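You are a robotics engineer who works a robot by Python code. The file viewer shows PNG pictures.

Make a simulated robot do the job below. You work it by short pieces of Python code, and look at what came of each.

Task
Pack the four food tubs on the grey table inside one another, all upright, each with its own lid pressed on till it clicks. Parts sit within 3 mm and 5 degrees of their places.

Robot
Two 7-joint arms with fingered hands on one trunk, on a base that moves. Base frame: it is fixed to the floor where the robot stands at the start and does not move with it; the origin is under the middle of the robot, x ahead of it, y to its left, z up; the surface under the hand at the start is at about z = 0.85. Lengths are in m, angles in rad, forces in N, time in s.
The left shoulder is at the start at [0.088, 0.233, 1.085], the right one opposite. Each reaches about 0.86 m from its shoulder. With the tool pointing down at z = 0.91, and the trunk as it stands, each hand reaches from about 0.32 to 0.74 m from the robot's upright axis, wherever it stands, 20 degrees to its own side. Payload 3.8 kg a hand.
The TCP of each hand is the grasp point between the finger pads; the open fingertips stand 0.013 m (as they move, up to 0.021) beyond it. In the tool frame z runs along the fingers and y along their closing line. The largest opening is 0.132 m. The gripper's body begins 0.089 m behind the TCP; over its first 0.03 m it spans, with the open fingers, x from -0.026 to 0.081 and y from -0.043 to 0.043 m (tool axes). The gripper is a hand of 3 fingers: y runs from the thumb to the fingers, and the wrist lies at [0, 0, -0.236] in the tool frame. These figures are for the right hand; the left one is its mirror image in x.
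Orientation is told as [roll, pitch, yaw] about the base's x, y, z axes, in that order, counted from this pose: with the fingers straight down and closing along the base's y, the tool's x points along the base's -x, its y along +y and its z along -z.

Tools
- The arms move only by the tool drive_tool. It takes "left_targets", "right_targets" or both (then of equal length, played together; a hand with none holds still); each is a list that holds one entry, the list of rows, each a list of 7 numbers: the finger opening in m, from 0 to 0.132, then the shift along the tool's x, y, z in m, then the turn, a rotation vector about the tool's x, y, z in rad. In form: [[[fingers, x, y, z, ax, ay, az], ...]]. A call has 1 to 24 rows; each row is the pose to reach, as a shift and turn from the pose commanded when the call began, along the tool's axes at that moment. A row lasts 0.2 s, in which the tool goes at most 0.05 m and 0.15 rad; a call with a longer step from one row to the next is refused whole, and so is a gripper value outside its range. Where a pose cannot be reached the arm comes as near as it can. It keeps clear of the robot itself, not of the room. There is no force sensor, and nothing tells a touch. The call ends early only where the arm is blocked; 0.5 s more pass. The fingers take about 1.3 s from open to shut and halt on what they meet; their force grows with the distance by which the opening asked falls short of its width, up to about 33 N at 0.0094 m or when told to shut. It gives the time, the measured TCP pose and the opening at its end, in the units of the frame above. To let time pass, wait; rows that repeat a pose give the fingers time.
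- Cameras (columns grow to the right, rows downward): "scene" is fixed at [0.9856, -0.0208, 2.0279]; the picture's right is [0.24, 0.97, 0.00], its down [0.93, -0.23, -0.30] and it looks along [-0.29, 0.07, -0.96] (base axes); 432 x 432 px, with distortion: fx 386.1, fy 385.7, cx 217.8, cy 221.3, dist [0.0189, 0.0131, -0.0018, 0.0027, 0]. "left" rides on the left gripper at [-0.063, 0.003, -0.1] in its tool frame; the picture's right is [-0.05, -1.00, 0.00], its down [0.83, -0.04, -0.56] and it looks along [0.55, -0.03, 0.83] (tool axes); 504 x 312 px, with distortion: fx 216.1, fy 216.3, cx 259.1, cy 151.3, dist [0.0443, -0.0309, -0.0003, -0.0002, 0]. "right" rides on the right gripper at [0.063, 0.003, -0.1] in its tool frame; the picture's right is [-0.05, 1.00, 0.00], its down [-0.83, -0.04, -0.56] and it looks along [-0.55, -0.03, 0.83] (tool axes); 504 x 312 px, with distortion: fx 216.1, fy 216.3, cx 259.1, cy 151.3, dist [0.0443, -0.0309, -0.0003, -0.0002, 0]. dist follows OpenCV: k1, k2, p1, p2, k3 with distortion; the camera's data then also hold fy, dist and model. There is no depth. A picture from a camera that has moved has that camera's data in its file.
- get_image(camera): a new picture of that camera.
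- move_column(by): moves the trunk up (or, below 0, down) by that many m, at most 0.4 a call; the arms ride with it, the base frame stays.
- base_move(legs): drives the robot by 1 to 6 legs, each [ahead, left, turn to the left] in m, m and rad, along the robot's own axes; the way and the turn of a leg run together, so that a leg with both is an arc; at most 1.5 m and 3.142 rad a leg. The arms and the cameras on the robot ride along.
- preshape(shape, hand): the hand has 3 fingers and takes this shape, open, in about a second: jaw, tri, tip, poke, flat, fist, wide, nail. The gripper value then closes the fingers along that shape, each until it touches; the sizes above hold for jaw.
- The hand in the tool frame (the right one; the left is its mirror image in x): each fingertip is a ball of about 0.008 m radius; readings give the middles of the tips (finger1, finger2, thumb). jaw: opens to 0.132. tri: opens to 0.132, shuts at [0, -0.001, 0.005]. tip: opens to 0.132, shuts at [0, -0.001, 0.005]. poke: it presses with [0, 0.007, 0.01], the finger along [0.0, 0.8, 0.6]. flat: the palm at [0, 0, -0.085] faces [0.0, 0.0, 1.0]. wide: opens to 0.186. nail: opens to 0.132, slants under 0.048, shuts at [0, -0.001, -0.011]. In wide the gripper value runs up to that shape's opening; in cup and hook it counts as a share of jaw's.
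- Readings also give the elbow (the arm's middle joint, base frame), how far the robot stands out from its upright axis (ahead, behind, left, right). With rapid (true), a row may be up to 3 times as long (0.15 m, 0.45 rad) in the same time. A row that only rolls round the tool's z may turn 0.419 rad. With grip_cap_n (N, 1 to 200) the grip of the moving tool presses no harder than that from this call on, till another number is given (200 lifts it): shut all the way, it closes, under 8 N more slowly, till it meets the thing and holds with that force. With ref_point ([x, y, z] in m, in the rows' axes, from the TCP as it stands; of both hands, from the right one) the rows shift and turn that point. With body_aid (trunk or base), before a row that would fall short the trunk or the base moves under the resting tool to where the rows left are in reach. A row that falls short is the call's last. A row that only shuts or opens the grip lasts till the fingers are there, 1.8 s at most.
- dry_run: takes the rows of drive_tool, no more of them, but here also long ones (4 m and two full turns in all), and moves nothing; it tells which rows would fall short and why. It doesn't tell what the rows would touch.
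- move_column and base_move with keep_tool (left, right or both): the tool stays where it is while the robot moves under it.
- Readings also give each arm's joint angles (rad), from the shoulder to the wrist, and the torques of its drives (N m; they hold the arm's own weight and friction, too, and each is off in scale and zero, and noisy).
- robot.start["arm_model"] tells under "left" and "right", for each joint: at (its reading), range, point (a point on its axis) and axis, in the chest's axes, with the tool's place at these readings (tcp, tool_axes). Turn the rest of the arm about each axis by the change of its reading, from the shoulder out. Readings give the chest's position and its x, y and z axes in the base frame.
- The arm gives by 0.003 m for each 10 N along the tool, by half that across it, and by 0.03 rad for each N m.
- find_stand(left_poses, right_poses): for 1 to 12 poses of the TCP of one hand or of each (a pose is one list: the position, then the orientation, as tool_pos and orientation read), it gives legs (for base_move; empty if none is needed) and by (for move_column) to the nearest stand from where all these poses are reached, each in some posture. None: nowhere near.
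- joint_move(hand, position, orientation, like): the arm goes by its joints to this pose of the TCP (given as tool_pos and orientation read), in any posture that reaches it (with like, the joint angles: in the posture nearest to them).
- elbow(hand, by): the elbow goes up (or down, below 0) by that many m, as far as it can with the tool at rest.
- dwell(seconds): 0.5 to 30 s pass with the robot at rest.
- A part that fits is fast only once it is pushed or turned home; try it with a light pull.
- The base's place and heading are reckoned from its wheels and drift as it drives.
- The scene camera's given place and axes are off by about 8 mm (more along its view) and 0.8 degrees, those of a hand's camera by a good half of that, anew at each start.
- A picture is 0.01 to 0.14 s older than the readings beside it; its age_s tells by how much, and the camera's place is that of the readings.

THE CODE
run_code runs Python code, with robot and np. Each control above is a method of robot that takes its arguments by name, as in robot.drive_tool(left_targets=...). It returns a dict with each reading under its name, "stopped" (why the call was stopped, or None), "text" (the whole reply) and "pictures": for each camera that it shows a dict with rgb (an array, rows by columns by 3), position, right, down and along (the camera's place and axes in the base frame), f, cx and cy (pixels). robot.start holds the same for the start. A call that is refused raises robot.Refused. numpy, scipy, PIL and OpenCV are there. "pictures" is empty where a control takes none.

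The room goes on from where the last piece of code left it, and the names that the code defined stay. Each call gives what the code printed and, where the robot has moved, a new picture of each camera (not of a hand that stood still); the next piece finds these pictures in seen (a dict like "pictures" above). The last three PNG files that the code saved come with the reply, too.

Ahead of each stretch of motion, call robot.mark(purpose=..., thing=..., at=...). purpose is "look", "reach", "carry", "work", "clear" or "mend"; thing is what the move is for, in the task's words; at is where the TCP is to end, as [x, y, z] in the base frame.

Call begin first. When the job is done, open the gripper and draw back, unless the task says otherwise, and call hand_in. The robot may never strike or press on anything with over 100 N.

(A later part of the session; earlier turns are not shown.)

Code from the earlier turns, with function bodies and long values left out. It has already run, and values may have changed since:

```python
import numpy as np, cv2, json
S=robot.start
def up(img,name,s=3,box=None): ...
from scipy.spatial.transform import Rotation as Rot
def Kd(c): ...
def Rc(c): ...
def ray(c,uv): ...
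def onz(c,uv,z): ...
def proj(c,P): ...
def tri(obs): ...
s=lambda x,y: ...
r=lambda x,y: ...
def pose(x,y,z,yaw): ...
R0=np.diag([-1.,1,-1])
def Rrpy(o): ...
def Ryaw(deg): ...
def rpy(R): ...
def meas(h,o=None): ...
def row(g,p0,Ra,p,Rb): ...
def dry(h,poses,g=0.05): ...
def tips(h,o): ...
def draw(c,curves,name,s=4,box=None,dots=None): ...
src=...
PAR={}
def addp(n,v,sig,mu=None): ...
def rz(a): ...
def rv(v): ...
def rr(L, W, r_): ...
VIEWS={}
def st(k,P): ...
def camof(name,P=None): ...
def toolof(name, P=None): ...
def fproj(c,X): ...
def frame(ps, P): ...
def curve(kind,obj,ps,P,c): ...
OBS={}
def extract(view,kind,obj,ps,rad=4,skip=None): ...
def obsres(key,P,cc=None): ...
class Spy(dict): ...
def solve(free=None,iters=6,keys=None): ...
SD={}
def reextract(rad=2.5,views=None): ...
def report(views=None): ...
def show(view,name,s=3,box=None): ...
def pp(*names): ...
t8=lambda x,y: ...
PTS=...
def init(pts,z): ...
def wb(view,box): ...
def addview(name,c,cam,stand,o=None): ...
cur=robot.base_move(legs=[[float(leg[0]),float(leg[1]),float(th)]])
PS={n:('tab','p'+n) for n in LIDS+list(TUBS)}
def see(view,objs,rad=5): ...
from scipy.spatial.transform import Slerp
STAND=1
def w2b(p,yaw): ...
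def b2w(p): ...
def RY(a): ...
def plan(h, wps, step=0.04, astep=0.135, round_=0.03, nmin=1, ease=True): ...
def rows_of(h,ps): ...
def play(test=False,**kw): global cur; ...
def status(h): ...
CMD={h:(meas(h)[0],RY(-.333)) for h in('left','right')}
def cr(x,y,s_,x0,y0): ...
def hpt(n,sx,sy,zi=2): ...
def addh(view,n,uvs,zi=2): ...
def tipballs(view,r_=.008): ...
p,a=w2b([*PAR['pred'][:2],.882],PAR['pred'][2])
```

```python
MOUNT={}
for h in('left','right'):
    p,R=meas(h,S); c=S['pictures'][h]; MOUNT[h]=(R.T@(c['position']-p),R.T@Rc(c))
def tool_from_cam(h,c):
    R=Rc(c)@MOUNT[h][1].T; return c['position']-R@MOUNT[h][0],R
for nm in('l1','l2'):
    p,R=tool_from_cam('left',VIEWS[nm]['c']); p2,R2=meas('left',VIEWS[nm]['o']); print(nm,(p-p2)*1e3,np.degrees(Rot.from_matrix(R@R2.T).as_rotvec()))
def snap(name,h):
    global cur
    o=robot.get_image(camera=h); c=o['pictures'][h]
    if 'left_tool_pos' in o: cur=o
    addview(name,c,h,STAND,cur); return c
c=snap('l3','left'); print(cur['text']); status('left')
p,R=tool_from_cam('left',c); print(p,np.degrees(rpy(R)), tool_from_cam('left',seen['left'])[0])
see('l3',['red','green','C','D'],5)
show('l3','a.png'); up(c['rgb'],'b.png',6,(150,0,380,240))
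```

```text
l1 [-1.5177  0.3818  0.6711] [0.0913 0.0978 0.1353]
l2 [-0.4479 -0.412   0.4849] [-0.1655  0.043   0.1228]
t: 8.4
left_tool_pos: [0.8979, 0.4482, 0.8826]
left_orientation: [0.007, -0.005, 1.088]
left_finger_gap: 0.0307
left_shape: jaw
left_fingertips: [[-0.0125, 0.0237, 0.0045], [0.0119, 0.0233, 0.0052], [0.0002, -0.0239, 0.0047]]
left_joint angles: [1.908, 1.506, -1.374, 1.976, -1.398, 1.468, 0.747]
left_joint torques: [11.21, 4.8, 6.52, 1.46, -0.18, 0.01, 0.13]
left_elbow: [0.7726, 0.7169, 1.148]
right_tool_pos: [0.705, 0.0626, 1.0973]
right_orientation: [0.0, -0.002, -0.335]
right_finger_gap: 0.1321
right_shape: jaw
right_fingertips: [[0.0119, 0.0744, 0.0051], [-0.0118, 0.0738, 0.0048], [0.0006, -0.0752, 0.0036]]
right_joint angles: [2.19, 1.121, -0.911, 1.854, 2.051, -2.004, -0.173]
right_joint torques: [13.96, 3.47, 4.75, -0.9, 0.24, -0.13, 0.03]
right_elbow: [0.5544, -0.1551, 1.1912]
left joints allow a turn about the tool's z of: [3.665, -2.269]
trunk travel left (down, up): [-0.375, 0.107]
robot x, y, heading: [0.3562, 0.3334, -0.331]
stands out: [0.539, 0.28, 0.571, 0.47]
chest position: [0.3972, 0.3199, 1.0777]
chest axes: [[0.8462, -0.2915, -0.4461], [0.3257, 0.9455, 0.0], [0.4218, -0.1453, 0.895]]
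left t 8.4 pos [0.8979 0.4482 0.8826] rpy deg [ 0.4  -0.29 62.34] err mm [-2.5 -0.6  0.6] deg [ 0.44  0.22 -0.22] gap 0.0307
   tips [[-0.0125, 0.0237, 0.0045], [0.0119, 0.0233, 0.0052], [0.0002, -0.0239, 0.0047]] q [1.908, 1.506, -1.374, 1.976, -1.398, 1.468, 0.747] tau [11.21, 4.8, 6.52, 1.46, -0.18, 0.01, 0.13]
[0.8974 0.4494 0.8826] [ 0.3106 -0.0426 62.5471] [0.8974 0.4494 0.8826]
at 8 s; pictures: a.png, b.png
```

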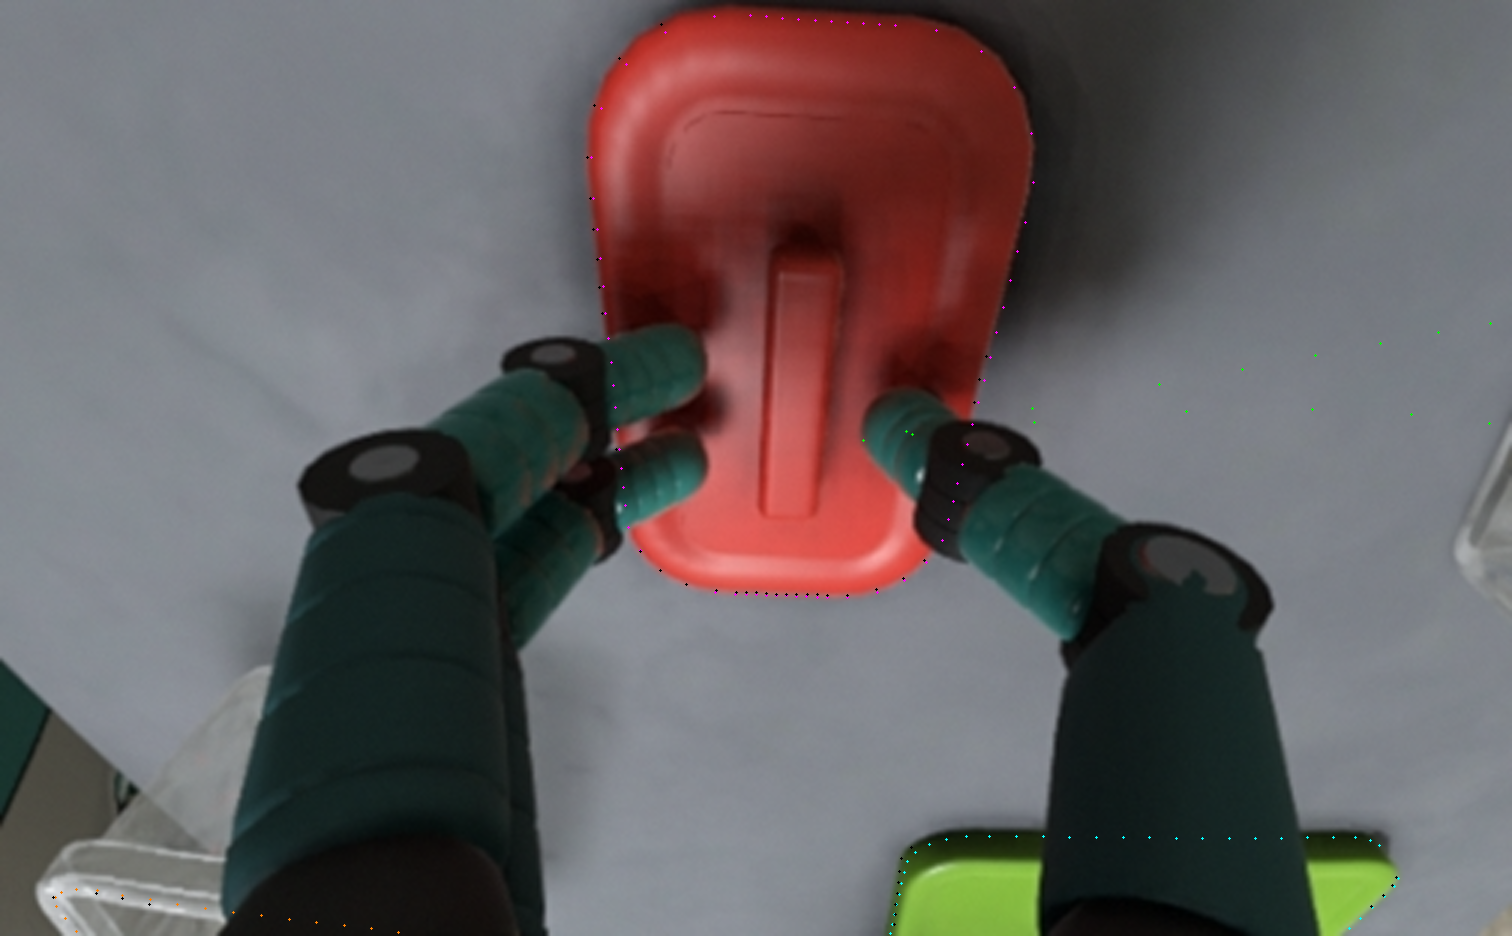

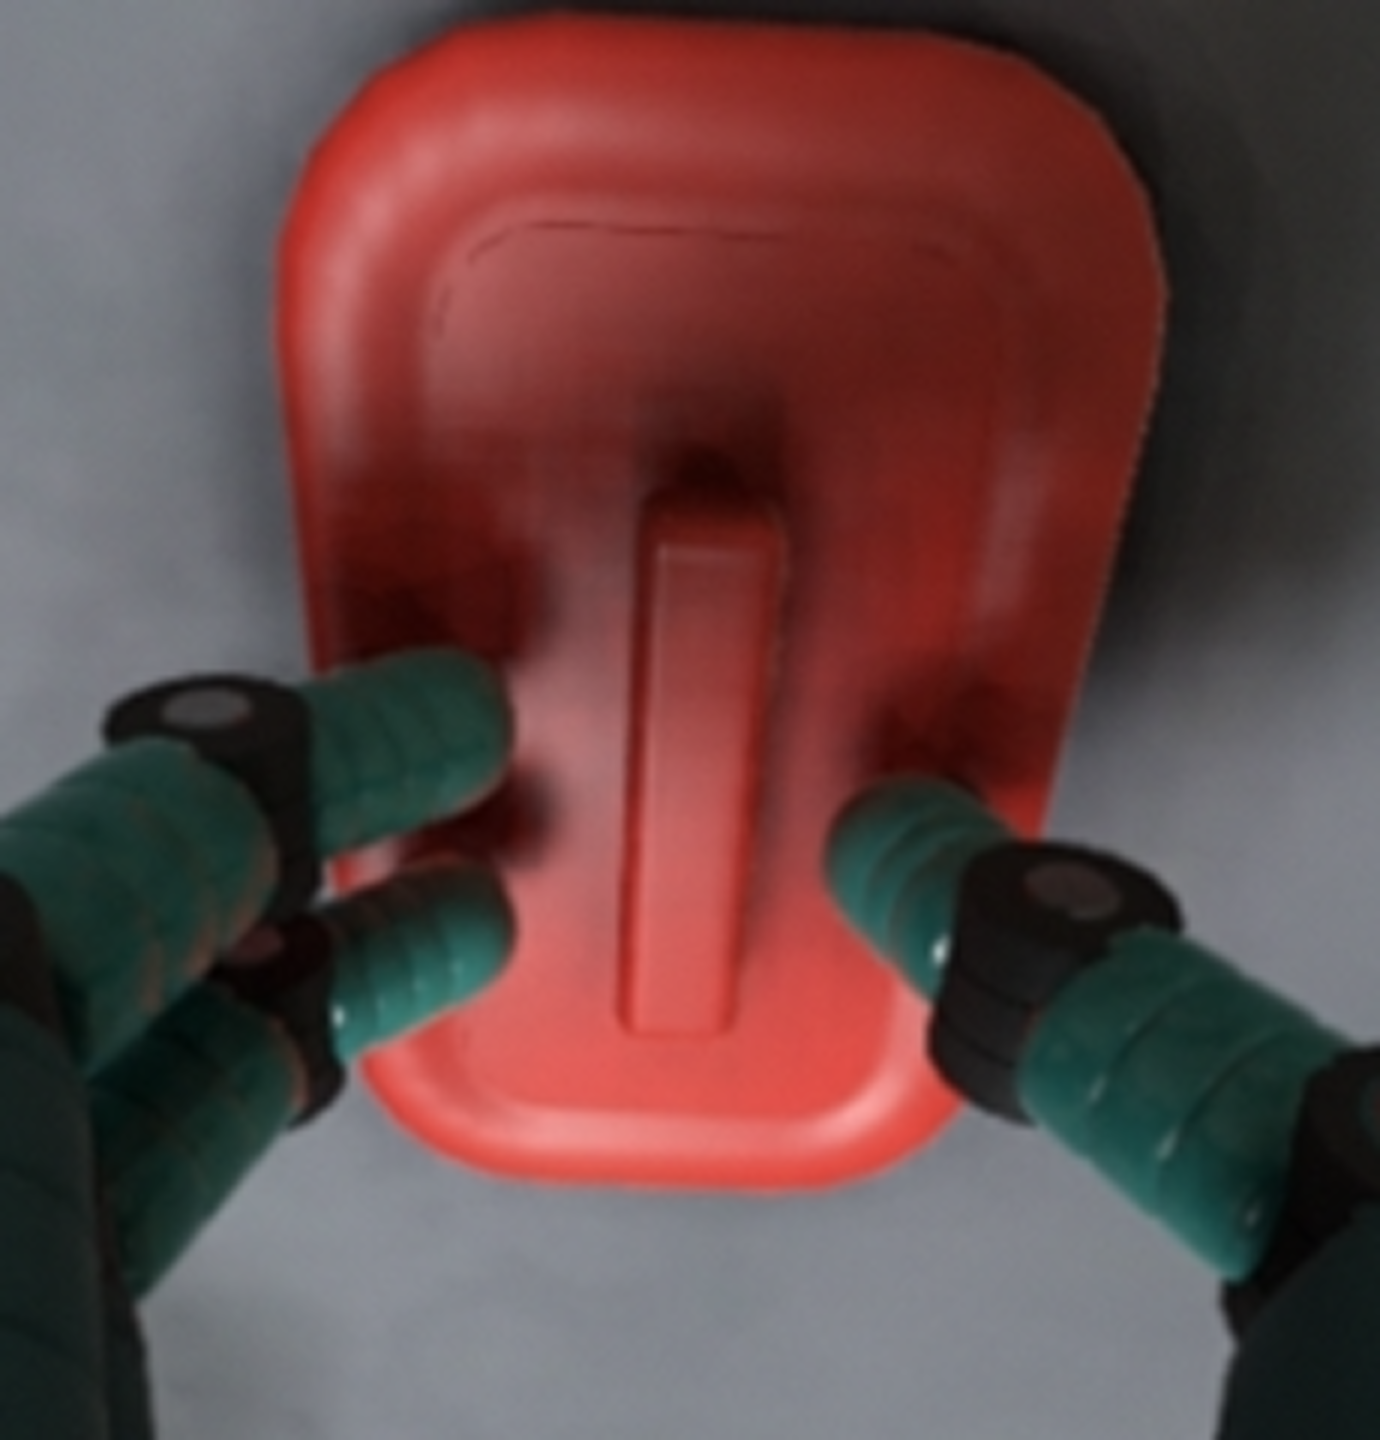

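```python
def remount():
    for h in('left','right'):
        vs=[v for v in VIEWS.values() if v['cam']==h]; ms=[meas(h,v['o']) for v in vs]
        MOUNT[h]=(np.mean([R.T@(v['p']-p) for v,(p,R) in zip(vs,ms)],0),Rot.from_matrix([R.T@v['R'] for v,(p,R) in zip(vs,ms)]).mean().as_matrix())
remount(); print(MOUNT)
def toolof(name,P=None):
    P=P or PAR; V=VIEWS[name]; n=P['n_'+name]; M=MOUNT[V['cam']]
    R=rv(n[3:])@V['R']@M[1].T; p=V['p']+n[:3]-R@M[0]
    Rs,ts=st(V['stand'],P); return Rs@p+ts,Rs@R
src=src.replace("or lum[j+9]<45 or","or lum[j+9]<14 or")
i0=src.index('def extract'); i1=src.index('PTS=[]'); exec(src[i0:i1])
see('l3',['red','green'],4); del OBS[('l3','rim','D')],OBS[('l3','rim','C')]
OBS[('l3','lid','green')]['skip']=lambda uv,i: uv[1]<283
OBS[('l2','lid','green')]['skip']=lambda uv,i: uv[1]<216
addh('l3','red',[cr(*q,6,150,0) for q in [(645,535),(787,541),(735,1035),(616,1032)]])
reextract(); solve(); reextract(); solve(); report(['l3','l2']); pp('handle','tz','dimred','pred','cam_left','pD','dimD','st1','n_l3','n_l2')
def intool(view,n):
    p,R=toolof(view); o,Ro=frame(PS[n],PAR); return R.T@(o-p),np.degrees(Rot.from_matrix((R@R0).T@Ro).as_rotvec())
print(intool('l3','red'))
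o,Ro=frame(PS['red'],PAR); c=camof('l3')
for z in (.008,.010,.012):
    Q=(onz(c,[cr(*q,6,150,0) for q in [(660,227),(660,1108),(425,400),(995,400),(715,495),(715,475)]],o[2]+z)-o)@Ro; print(z,Q[:,:2].ravel())
hs=[np.array([hpt('red',sx,sy,zi)(PAR) for sx in(1,-1) for sy in(1,-1)]) for zi in(2,3)]
show('l3','a.png',6,(150,0,380,240)); draw(c,hs+tipballs('l3'),'b.png',8,(190,50,340,200));
```

```text
{'left': (array([-0.0625,  0.0034, -0.1013]), array([[-0.0523,  0.8306,  0.5544],
       [-0.9986, -0.0436, -0.0289],
       [ 0.0001, -0.5551,  0.8318]])), 'right': (array([ 0.0623,  0.0024, -0.1001]), array([[-0.0515, -0.8312, -0.5537],
       [ 0.9987, -0.0427, -0.0287],
       [ 0.0002, -0.5544,  0.8322]]))}
('l2', 'lid', 'red') 55 mean -0.04 mad 0.15
('l2', 'lid', 'green') 26 mean 0.01 mad 0.06
('l2', 'lid', 'yellow') 28 mean 0.07 mad 0.16
('l2', 'rim', 'C') 20 mean -0.05 mad 0.16
('l2', 'rim', 'D') 44 mean 0.04 mad 0.10
('l3', 'lid', 'red') 44 mean -0.01 mad 0.08
('l3', 'lid', 'green') 12 mean -0.10 mad 0.24
handle [0.0575 0.0129 0.0207 0.0113] +- [0.0005 0.0004 0.0008 0.0016]
tz [0.8523] +- [0.0024]
dimred [0.1305 0.0804 0.026  0.0088] +- [0.0007 0.0004 0.0005 0.0008]
pred [0.9053 0.4513 1.0882] +- [0.0026 0.0024 0.0052]
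cam_left [-0.0016 -0.0011 -0.0054 -0.0043  0.0039 -0.0006] +- [0.0011 0.0014 0.0019 0.002  0.0031 0.0034]
pD [1.0827 0.3579 1.3355] +- [0.0028 0.0029 0.0073]
dimD [0.1148 0.0647 0.0177 0.0409] +- [0.0006 0.0006 0.0009 0.0008]
st1 [ 0.0045  0.0043 -0.004 ] +- [0.0022 0.002  0.0025]
n_l3 [ 0.0001 -0.0003  0.     -0.0008  0.0001  0.0008] +- [0.0004 0.0004 0.0004 0.0013 0.0014 0.0012]
n_l2 [-0.0001  0.0003 -0.0002  0.0006  0.0002 -0.0003] +- [0.0004 0.0004 0.0004 0.0012 0.0014 0.0011]
(array([-0.0011, -0.0023,  0.03  ]), array([-0.3156,  0.1331,  0.1038]))
0.008 [ 0.0508  0.006  -0.0516  0.0004  0.0355  0.0271  0.0383 -0.0259  0.0283 -0.0006  0.0302 -0.0004]
0.01 [ 0.0511  0.006  -0.0498  0.0005  0.0359  0.0267  0.0387 -0.0254  0.0289 -0.0005  0.0307 -0.0003]
0.012 [ 0.0513  0.006  -0.0479  0.0006  0.0364  0.0264  0.0391 -0.0249  0.0295 -0.0004  0.0313 -0.0002]
at 8 s; pictures: a.png, b.png
```

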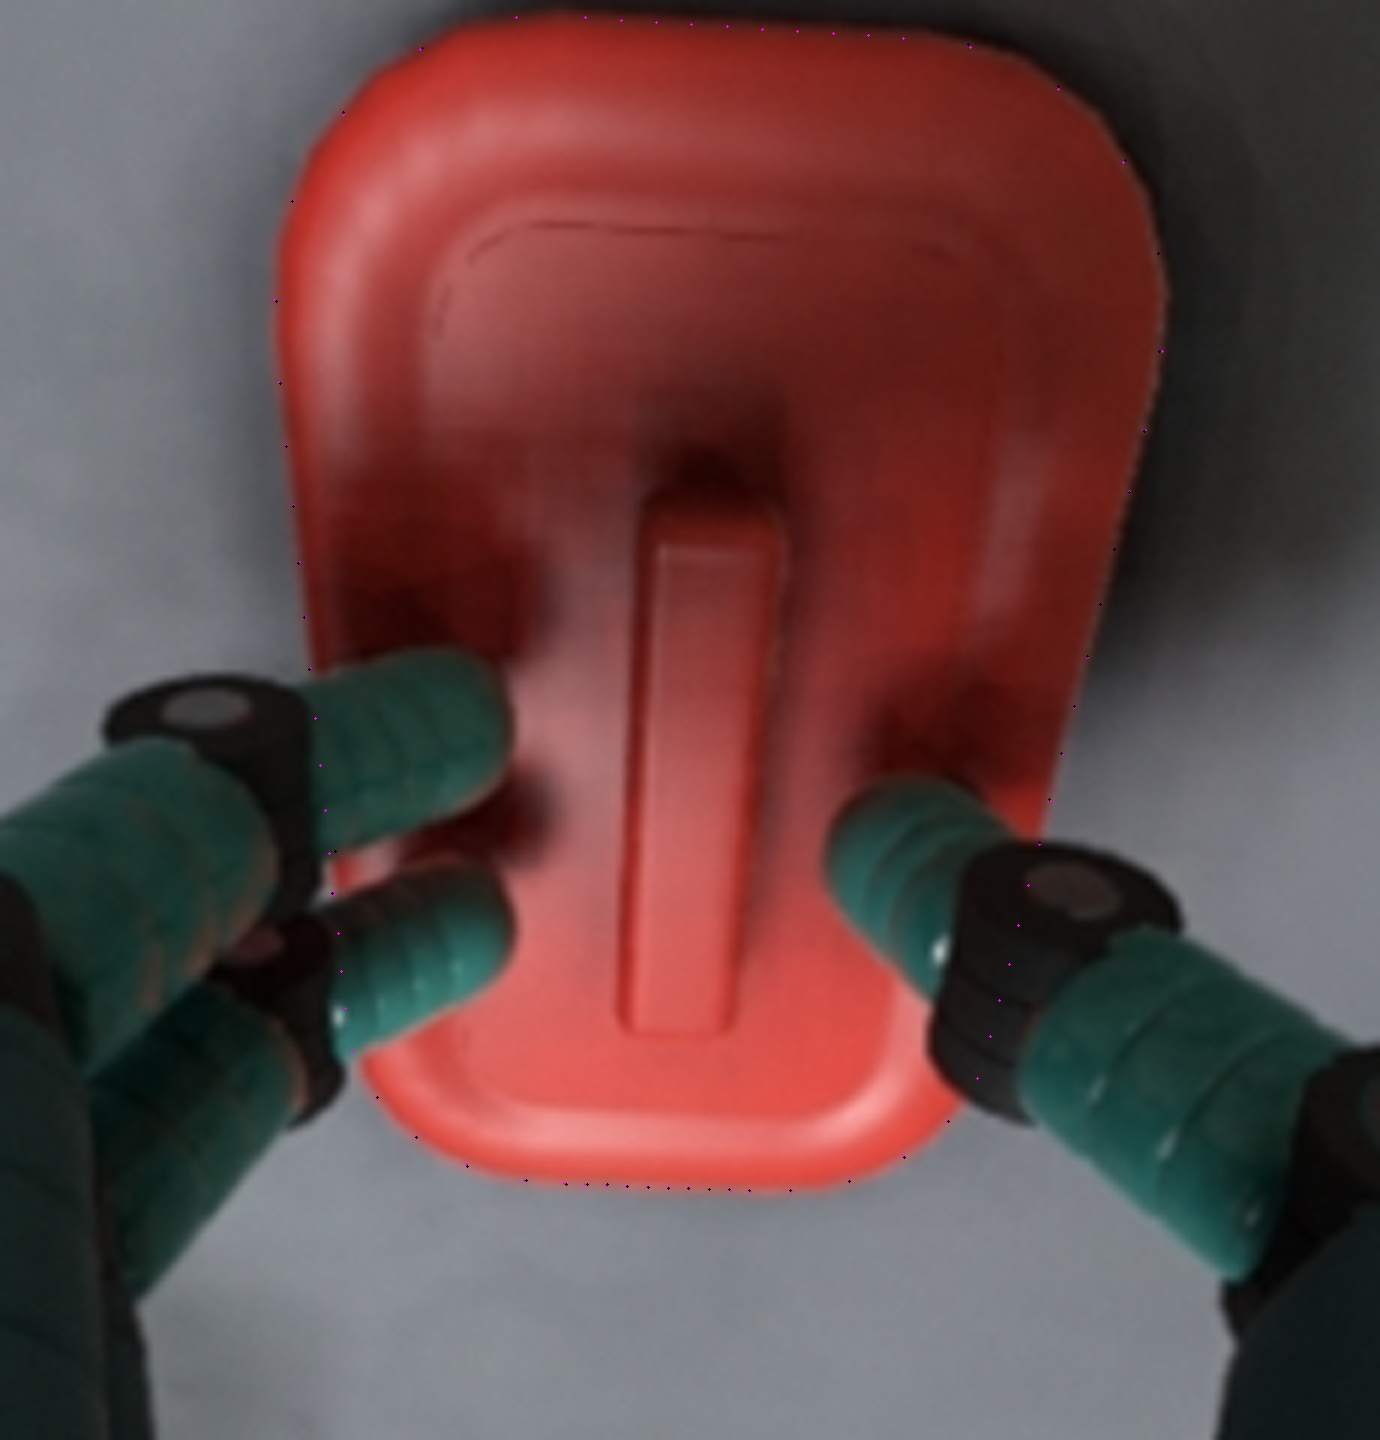

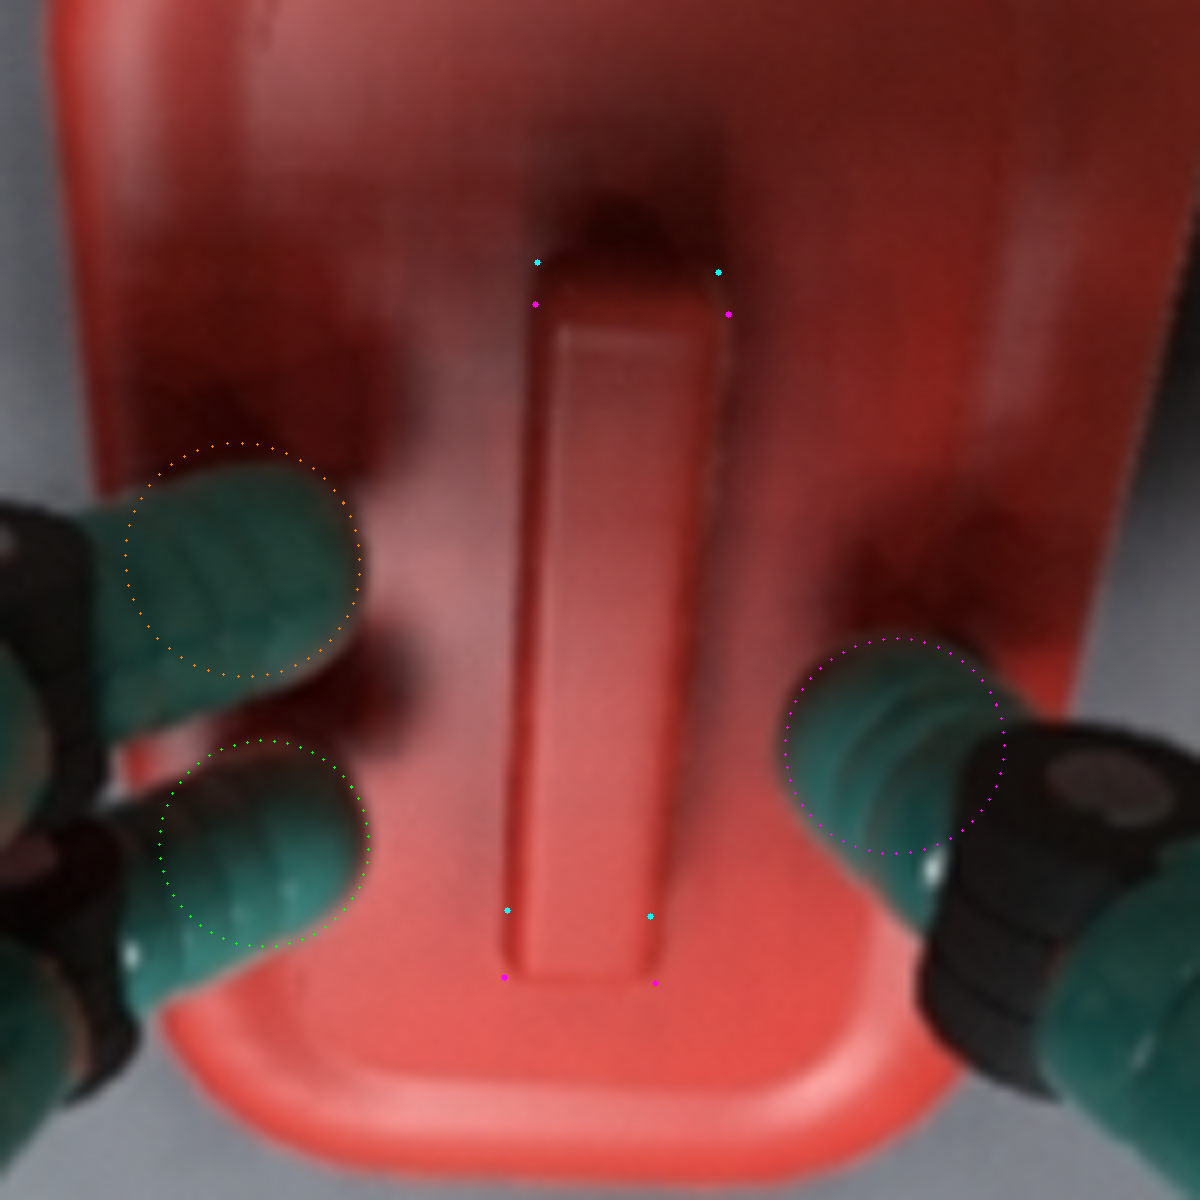

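```python
p0,Ra=CMD['left']; p=p0+Ra@np.array([-.0008,-.0022,.0085])
robot.mark(purpose='reach',thing='red lid',at=[float(v) for v in p])
play(left=[(p0+Ra@np.array([-.0008,-.0022,.005]),Ra,.027),(p,Ra,.024),(p,Ra,.024),(p,Ra,0.)])
c=snap('l4','left'); print(tool_from_cam('left',c)[0]); up(c['rgb'],'a.png',6,(150,0,380,240))
```

```text
left t 9.8 pos [0.9013 0.4471 0.8745] rpy deg [ 0.29 -0.29 62.34] err mm [-1.4 -1.4  1. ] deg [ 0.39  0.12 -0.22] gap 0.02
   tips [[-0.0118, 0.013, 0.0032], [0.013, 0.0128, 0.0035], [0.0006, -0.0119, 0.0011]] q [1.894, 1.496, -1.379, 1.963, -1.414, 1.454, 0.744] tau [10.22, 3.66, 5.37, 1.18, -0.11, 0.2, 0.12]
[0.9003 0.4475 0.8756]
at 10 s; pictures: scene, left, a.png
```

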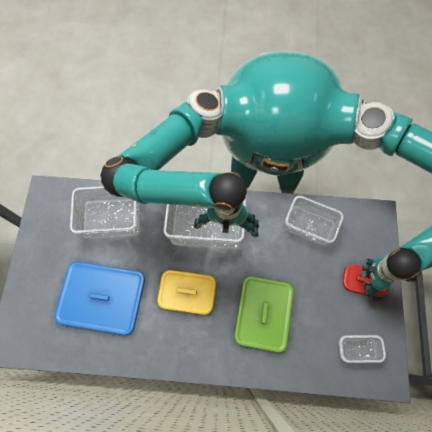

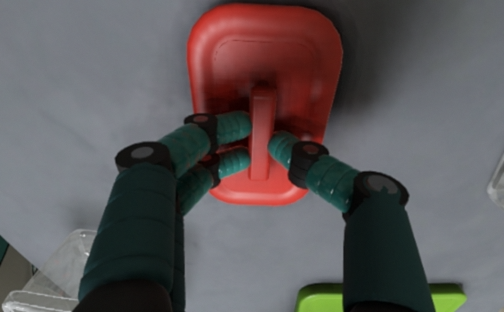

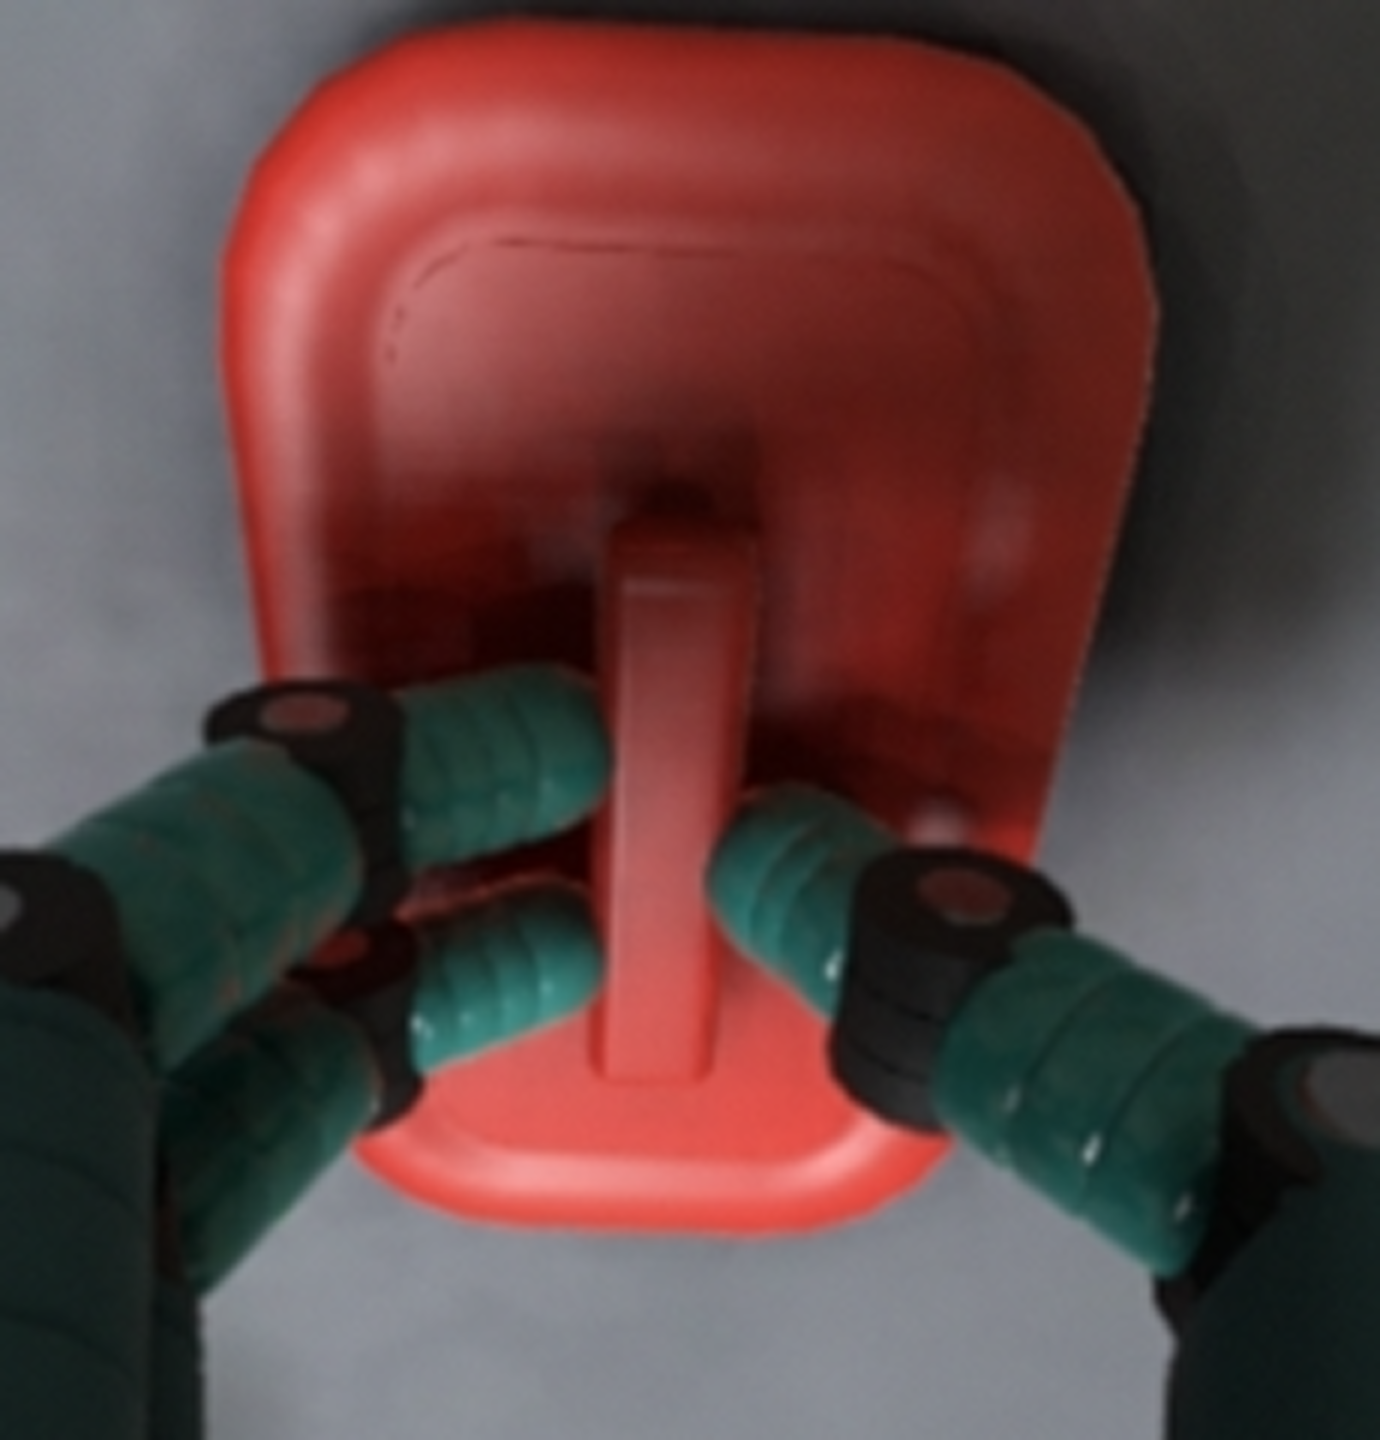

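```python
def held(view,n,init=None,rad=5,pname=None,sig=(.005,.005,.005,.05,.03,.03)):
    pname=pname or 'h_'+view
    if init is None:
        t,a=intool(view,n); init=[*t,np.radians(a[2]),0,0]
    addp(pname,init,sig); ps=('hand',pname,view)
    extract(view,'lid',n,ps,rad); k=[(view,'lid',n)]
    for r_ in (4,2.5,2.5):
        solve([pname],4,k); extract(view,'lid',n,ps,r_)
    solve([pname],4,k); v=PAR[pname]; res=obsres(k[0],PAR)
    print(view,n,'in hand mm',(v[:3]*1e3).round(1),'yaw,rx,ry deg',np.degrees(v[3:]).round(2),'n',len(res),'mad %.2f'%np.median(np.abs(res)),'sd',(SD[pname][:3]*1e3).round(1),np.degrees(SD[pname][3:]).round(2))
    return v
print(intool('l4','red')); held('l4','red'); show('l4','a.png',4,(150,0,380,240));
draw(camof('l4'),tipballs('l4'),'b.png',8,(190,50,340,200));
```

```text
(array([-0.0015,  0.0008,  0.0232]), array([-0.1186,  0.1085,  0.1534]))
l4 red in hand mm [-0.7  0.6 22.7] yaw,rx,ry deg [ 0.23 -0.11  0.47] n 40 mad 0.06 sd [0.1 0.2 0.2] [0.35 0.66 0.26]
at 10 s; pictures: a.png, b.png
```

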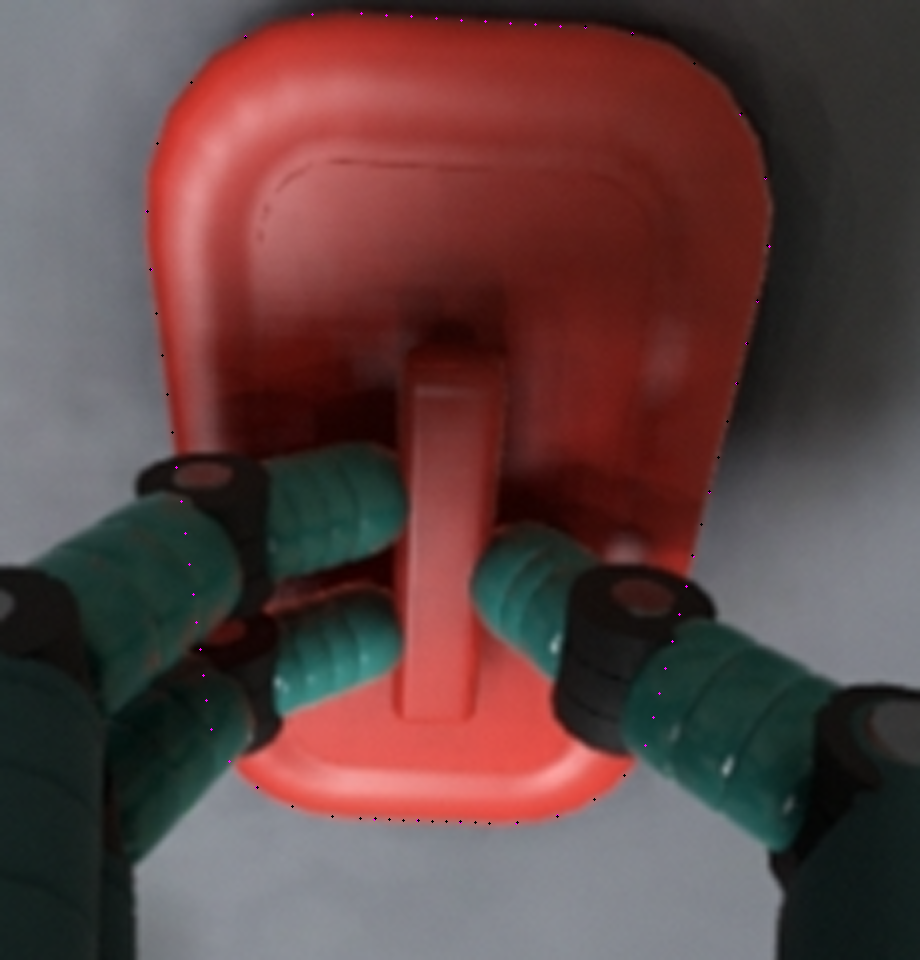

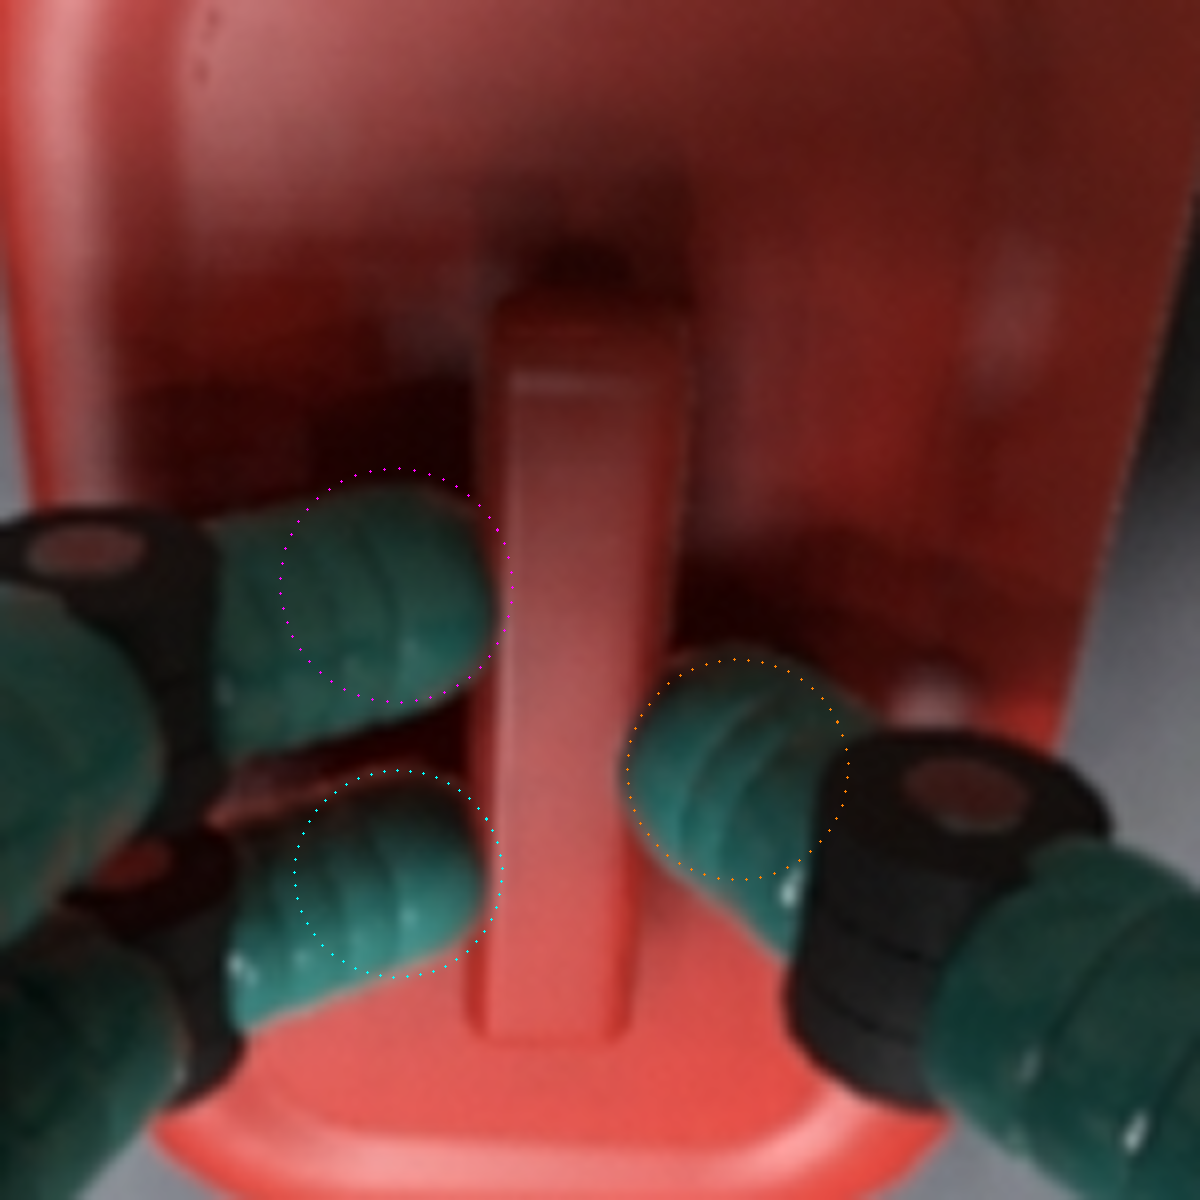

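```python
p0,Ra=CMD['left']; pD,aD=w2b([*PAR['pD'][:2],.92],PAR['pD'][2])
robot.mark(purpose='carry',thing='red lid',at=[float(v) for v in pD])
play(left=[(p0+[0,0,dz],Ra,0.) for dz in (.006,.018,.034)])
c=snap('l5','left'); held('l5','red',PAR['h_l4']); show('l5','a.png',4,(150,0,380,240));
```

```text
left t 10.9 pos [0.9022 0.4494 0.9082] rpy deg [ 0.17 -0.11 62.45] err mm [-0.5  0.9  0.7] deg [ 0.18  0.1  -0.1 ] gap 0.019
   tips [[-0.0118, 0.013, 0.0032], [0.013, 0.0128, 0.0035], [0.0006, -0.0119, 0.0011]] q [1.941, 1.511, -1.339, 1.951, -1.361, 1.529, 0.733] tau [11.61, 4.47, 6.71, 1.13, -0.12, 0.14, 0.15]
l5 red in hand mm [-0.8 -0.1 23.2] yaw,rx,ry deg [ 0.25 -1.47  0.51] n 40 mad 0.16 sd [0.1 0.2 0.2] [0.36 0.68 0.26]
at 11 s; pictures: scene, left, a.png
```

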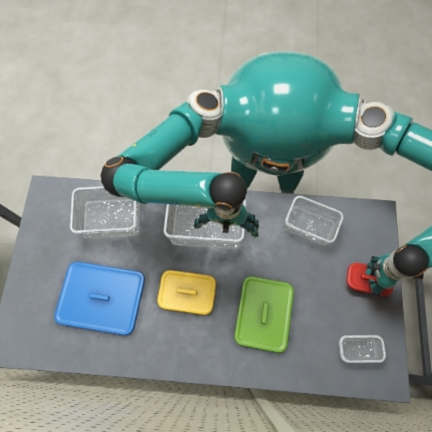

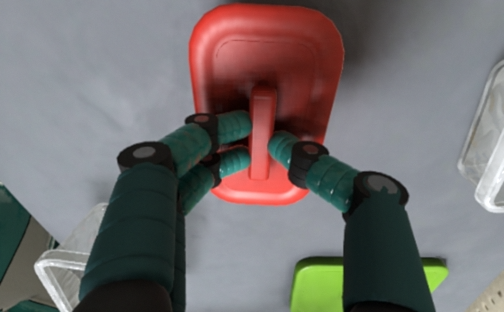

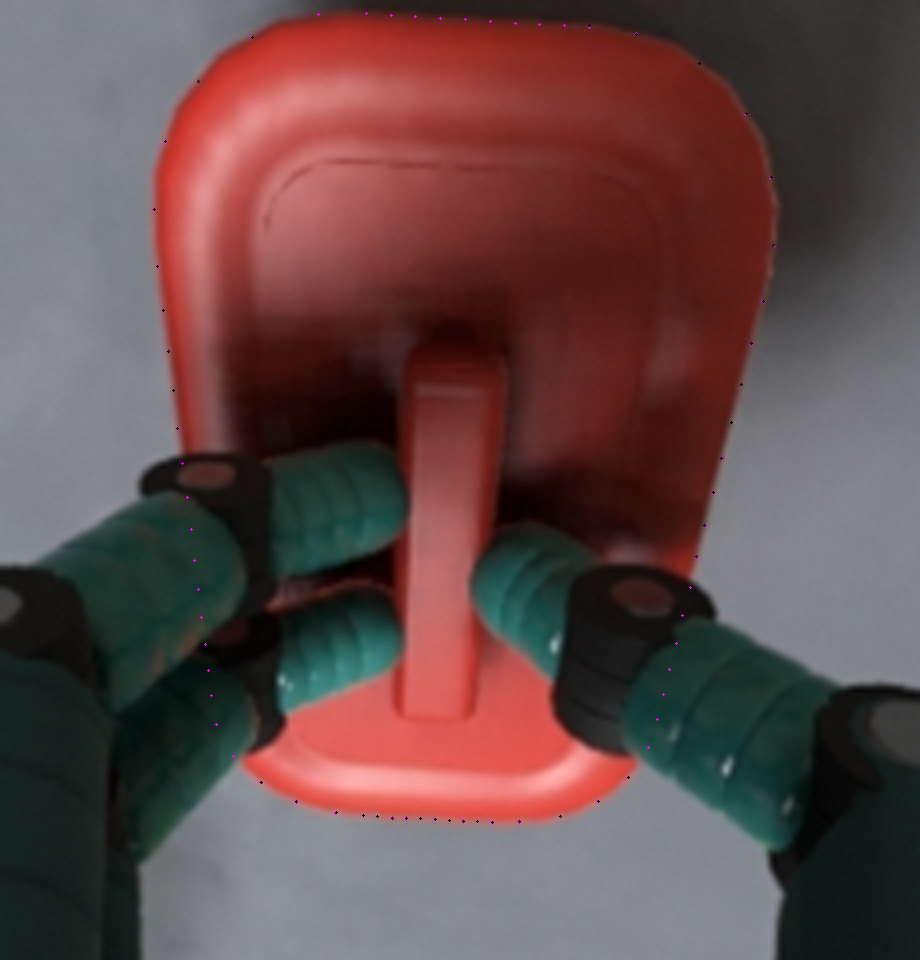

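```python
def tool_for(v,o,yaw,tiltk=1.):
    # reported-frame tool pose that puts the held lid's origin at world o, level, at world yaw
    ob,ab=w2b(o,yaw); Rh=R0@rv([v[4]*tiltk,v[5]*tiltk,0])@rz(v[3]); R=rz(ab)@Rh.T
    return ob-R@v[:3],R
def rimz(n): return PAR['tz'][0]+PAR['dim'+n][3]
see('l5',['D','C'],4); solve(); report(['l5']); pp('pD','dimD','h_l5')
v=PAR['h_l5']; p,R=tool_for(v,[*PAR['pD'][:2],rimz('D')+.015],PAR['pD'][2]); print(p,np.degrees(rpy(R)))
p0,Ra=CMD['left']; mid=p0+.3*(p-p0); mid[2]=.942; mid2=p0+.85*(p-p0); mid2[2]=.94
sl=Slerp([0,1],Rot.from_matrix([Ra,R]))
ps=plan('left',[(mid,sl(.3).as_matrix(),0.),(mid2,sl(.9).as_matrix(),0.),(p,R,0.)],step=.035); play(left=ps,test=True)
play(left=ps)
c=snap('l6','left'); held('l6','red',v); show('l6','a.png',3);
```

```text
('l5', 'lid', 'red') 40 mean -0.01 mad 0.16
('l5', 'rim', 'D') 5 mean -0.00 mad 0.17
('l5', 'rim', 'C') 15 mean 0.13 mad 0.34
pD [1.0827 0.358  1.3354] +- [0.0027 0.0029 0.0072]
dimD [0.1148 0.0647 0.018  0.0406] +- [0.0006 0.0006 0.0008 0.0008]
h_l5 [-0.0009 -0.0003  0.0231  0.0042 -0.0246  0.0085] +- [0.0007 0.0008 0.0019 0.0073 0.0121 0.0059]
[1.0783 0.3555 0.9312] [ 1.4115 -0.4884 76.4956]
every row is in reach
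left t 12.7 pos [1.078  0.3554 0.9324] rpy deg [ 1.6  -0.34 76.6 ] err mm [-0.3 -0.1  1.2] deg [-0.1   0.22  0.11] gap 0.0189
   tips [[-0.0118, 0.013, 0.0032], [0.013, 0.0128, 0.0035], [0.0006, -0.0119, 0.0011]] q [2.093, 0.86, -1.405, 0.754, -1.415, 1.695, 0.456] tau [18.66, 5.19, 4.49, 1.25, -0.27, 0.02, 0.15]
l6 red in hand mm [-0.9 -0.5 22.9] yaw,rx,ry deg [ 0.22 -2.    0.23] n 41 mad 0.06 sd [0.1 0.2 0.2] [0.35 0.68 0.26]
at 13 s; pictures: scene, left, a.png
```

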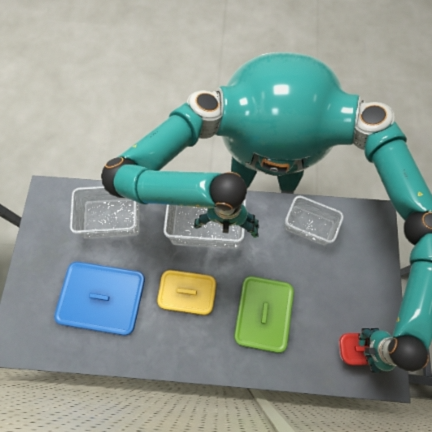

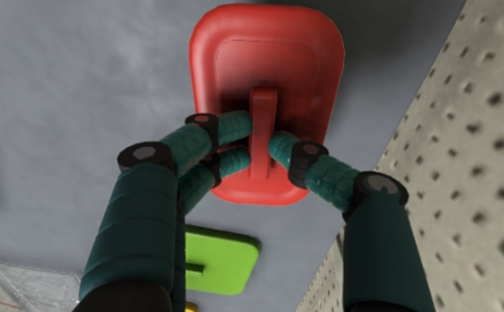

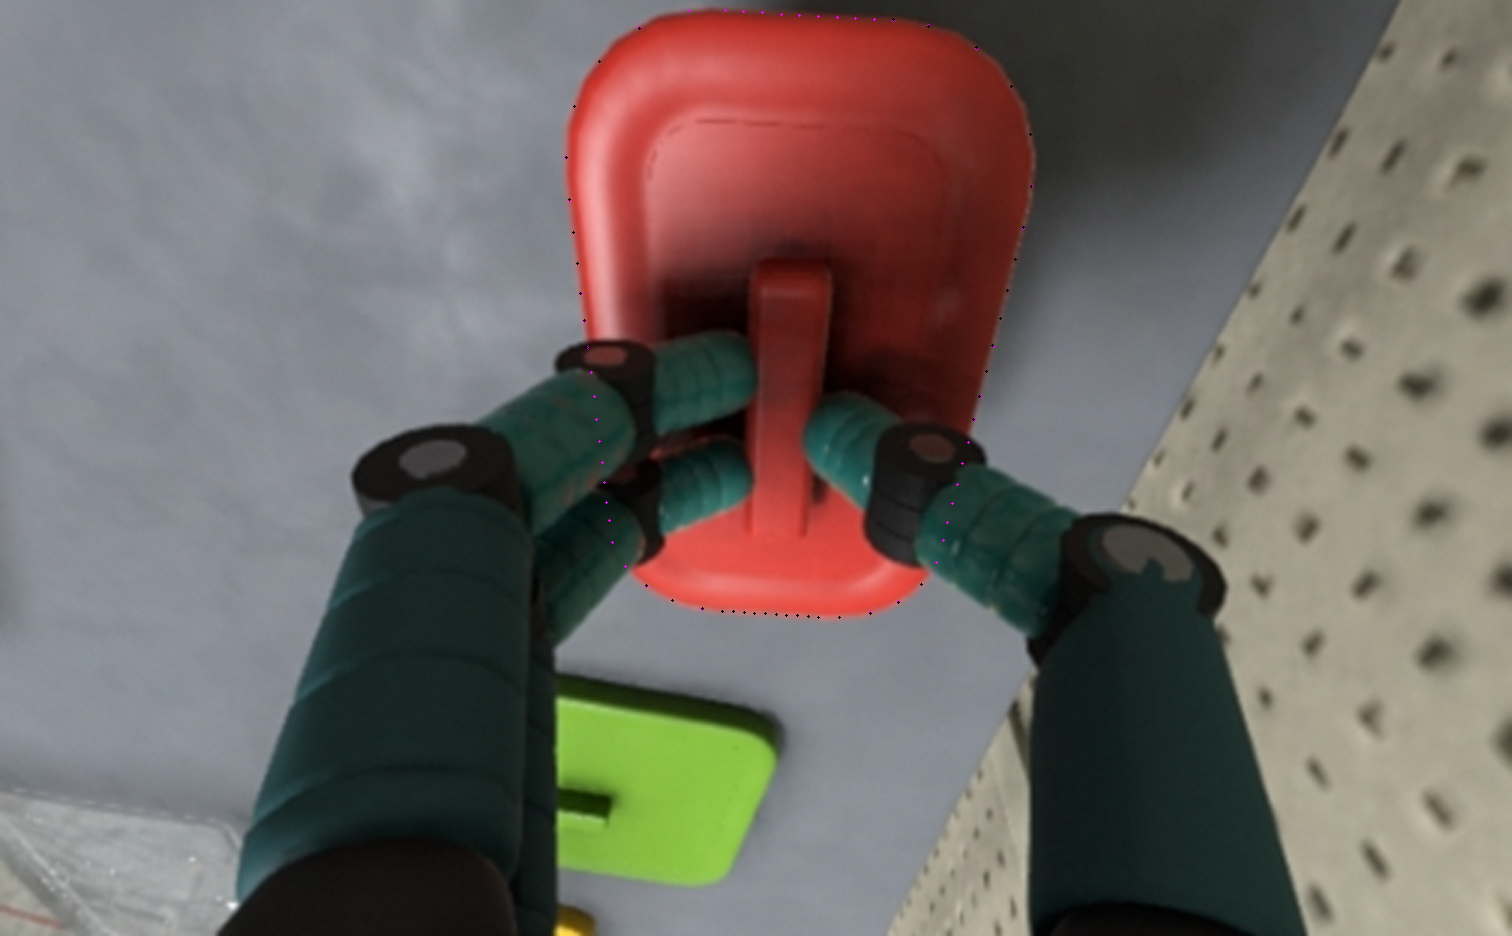

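```python
addview('s6',seen['scene'],'scene',1)
print(extract('s6','lid','red',('hand','h_l6','l6'),3)); report(['s6']); print(obsres(('s6','lid','red'),PAR).round(2))
see('l6',['green'],4); solve(); reextract(2.5,['s6','l6']); solve(); report(['s6','l6'])
def rel(view,pname,tub):
    o,R=frame(('hand',pname,view),PAR); ot,Rt=frame(PS[tub],PAR); e=Rt.T@(o-ot); e[2]-=PAR['dim'+tub][3]
    a=np.degrees(Rot.from_matrix(Rt.T@R).as_euler('xyz')); print('lid in tub frame mm',(e*1e3).round(1),'deg',a.round(2)); return e,a
rel('l6','h_l6','D'); pp('pD','st1','n_l6','cam_left')
c=camof('s6'); draw(c,[curve('lid','red',('hand','h_l6','l6'),PAR,c)[0],curve('rim','D',PS['D'],PAR,c)[0]],'a.png',14,(325,320,405,380),OBS[('s6','lid','red')]['uv']);
```

```text
32
('s6', 'lid', 'red') 32 mean -0.25 mad 0.25
[-0.17 -0.09 -0.19 -0.19 -0.05 -0.01 -0.26 -0.48 -0.23 -0.24 -0.28 -0.27 -0.07 -0.25 -0.44 -0.42 -0.25 -0.29 -0.3  -0.3  -0.3  -0.29 -0.28 -0.28
 -0.27 -0.26 -0.22 -0.02  0.19  0.06  0.03 -0.  ]
('l6', 'lid', 'red') 42 mean 0.00 mad 0.06
('s6', 'lid', 'red') 32 mean -0.12 mad 0.16
('l6', 'lid', 'green') 24 mean -0.01 mad 0.05
lid in tub frame mm [-0.3  0.7 16.5] deg [-0.48 -0.04 -0.04]
pD [1.0826 0.3588 1.3363] +- [0.0024 0.0024 0.007 ]
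st1 [ 0.0041  0.0048 -0.0042] +- [0.002  0.0016 0.0025]
n_l6 [-0.0001 -0.0001  0.     -0.0003  0.0003  0.    ] +- [0.0004 0.0005 0.0004 0.0013 0.0014 0.0013]
cam_left [-0.0013 -0.0014 -0.0058 -0.0052  0.003  -0.0024] +- [0.0009 0.0011 0.0015 0.0018 0.0023 0.0026]
at 13 s; pictures: a.png
```

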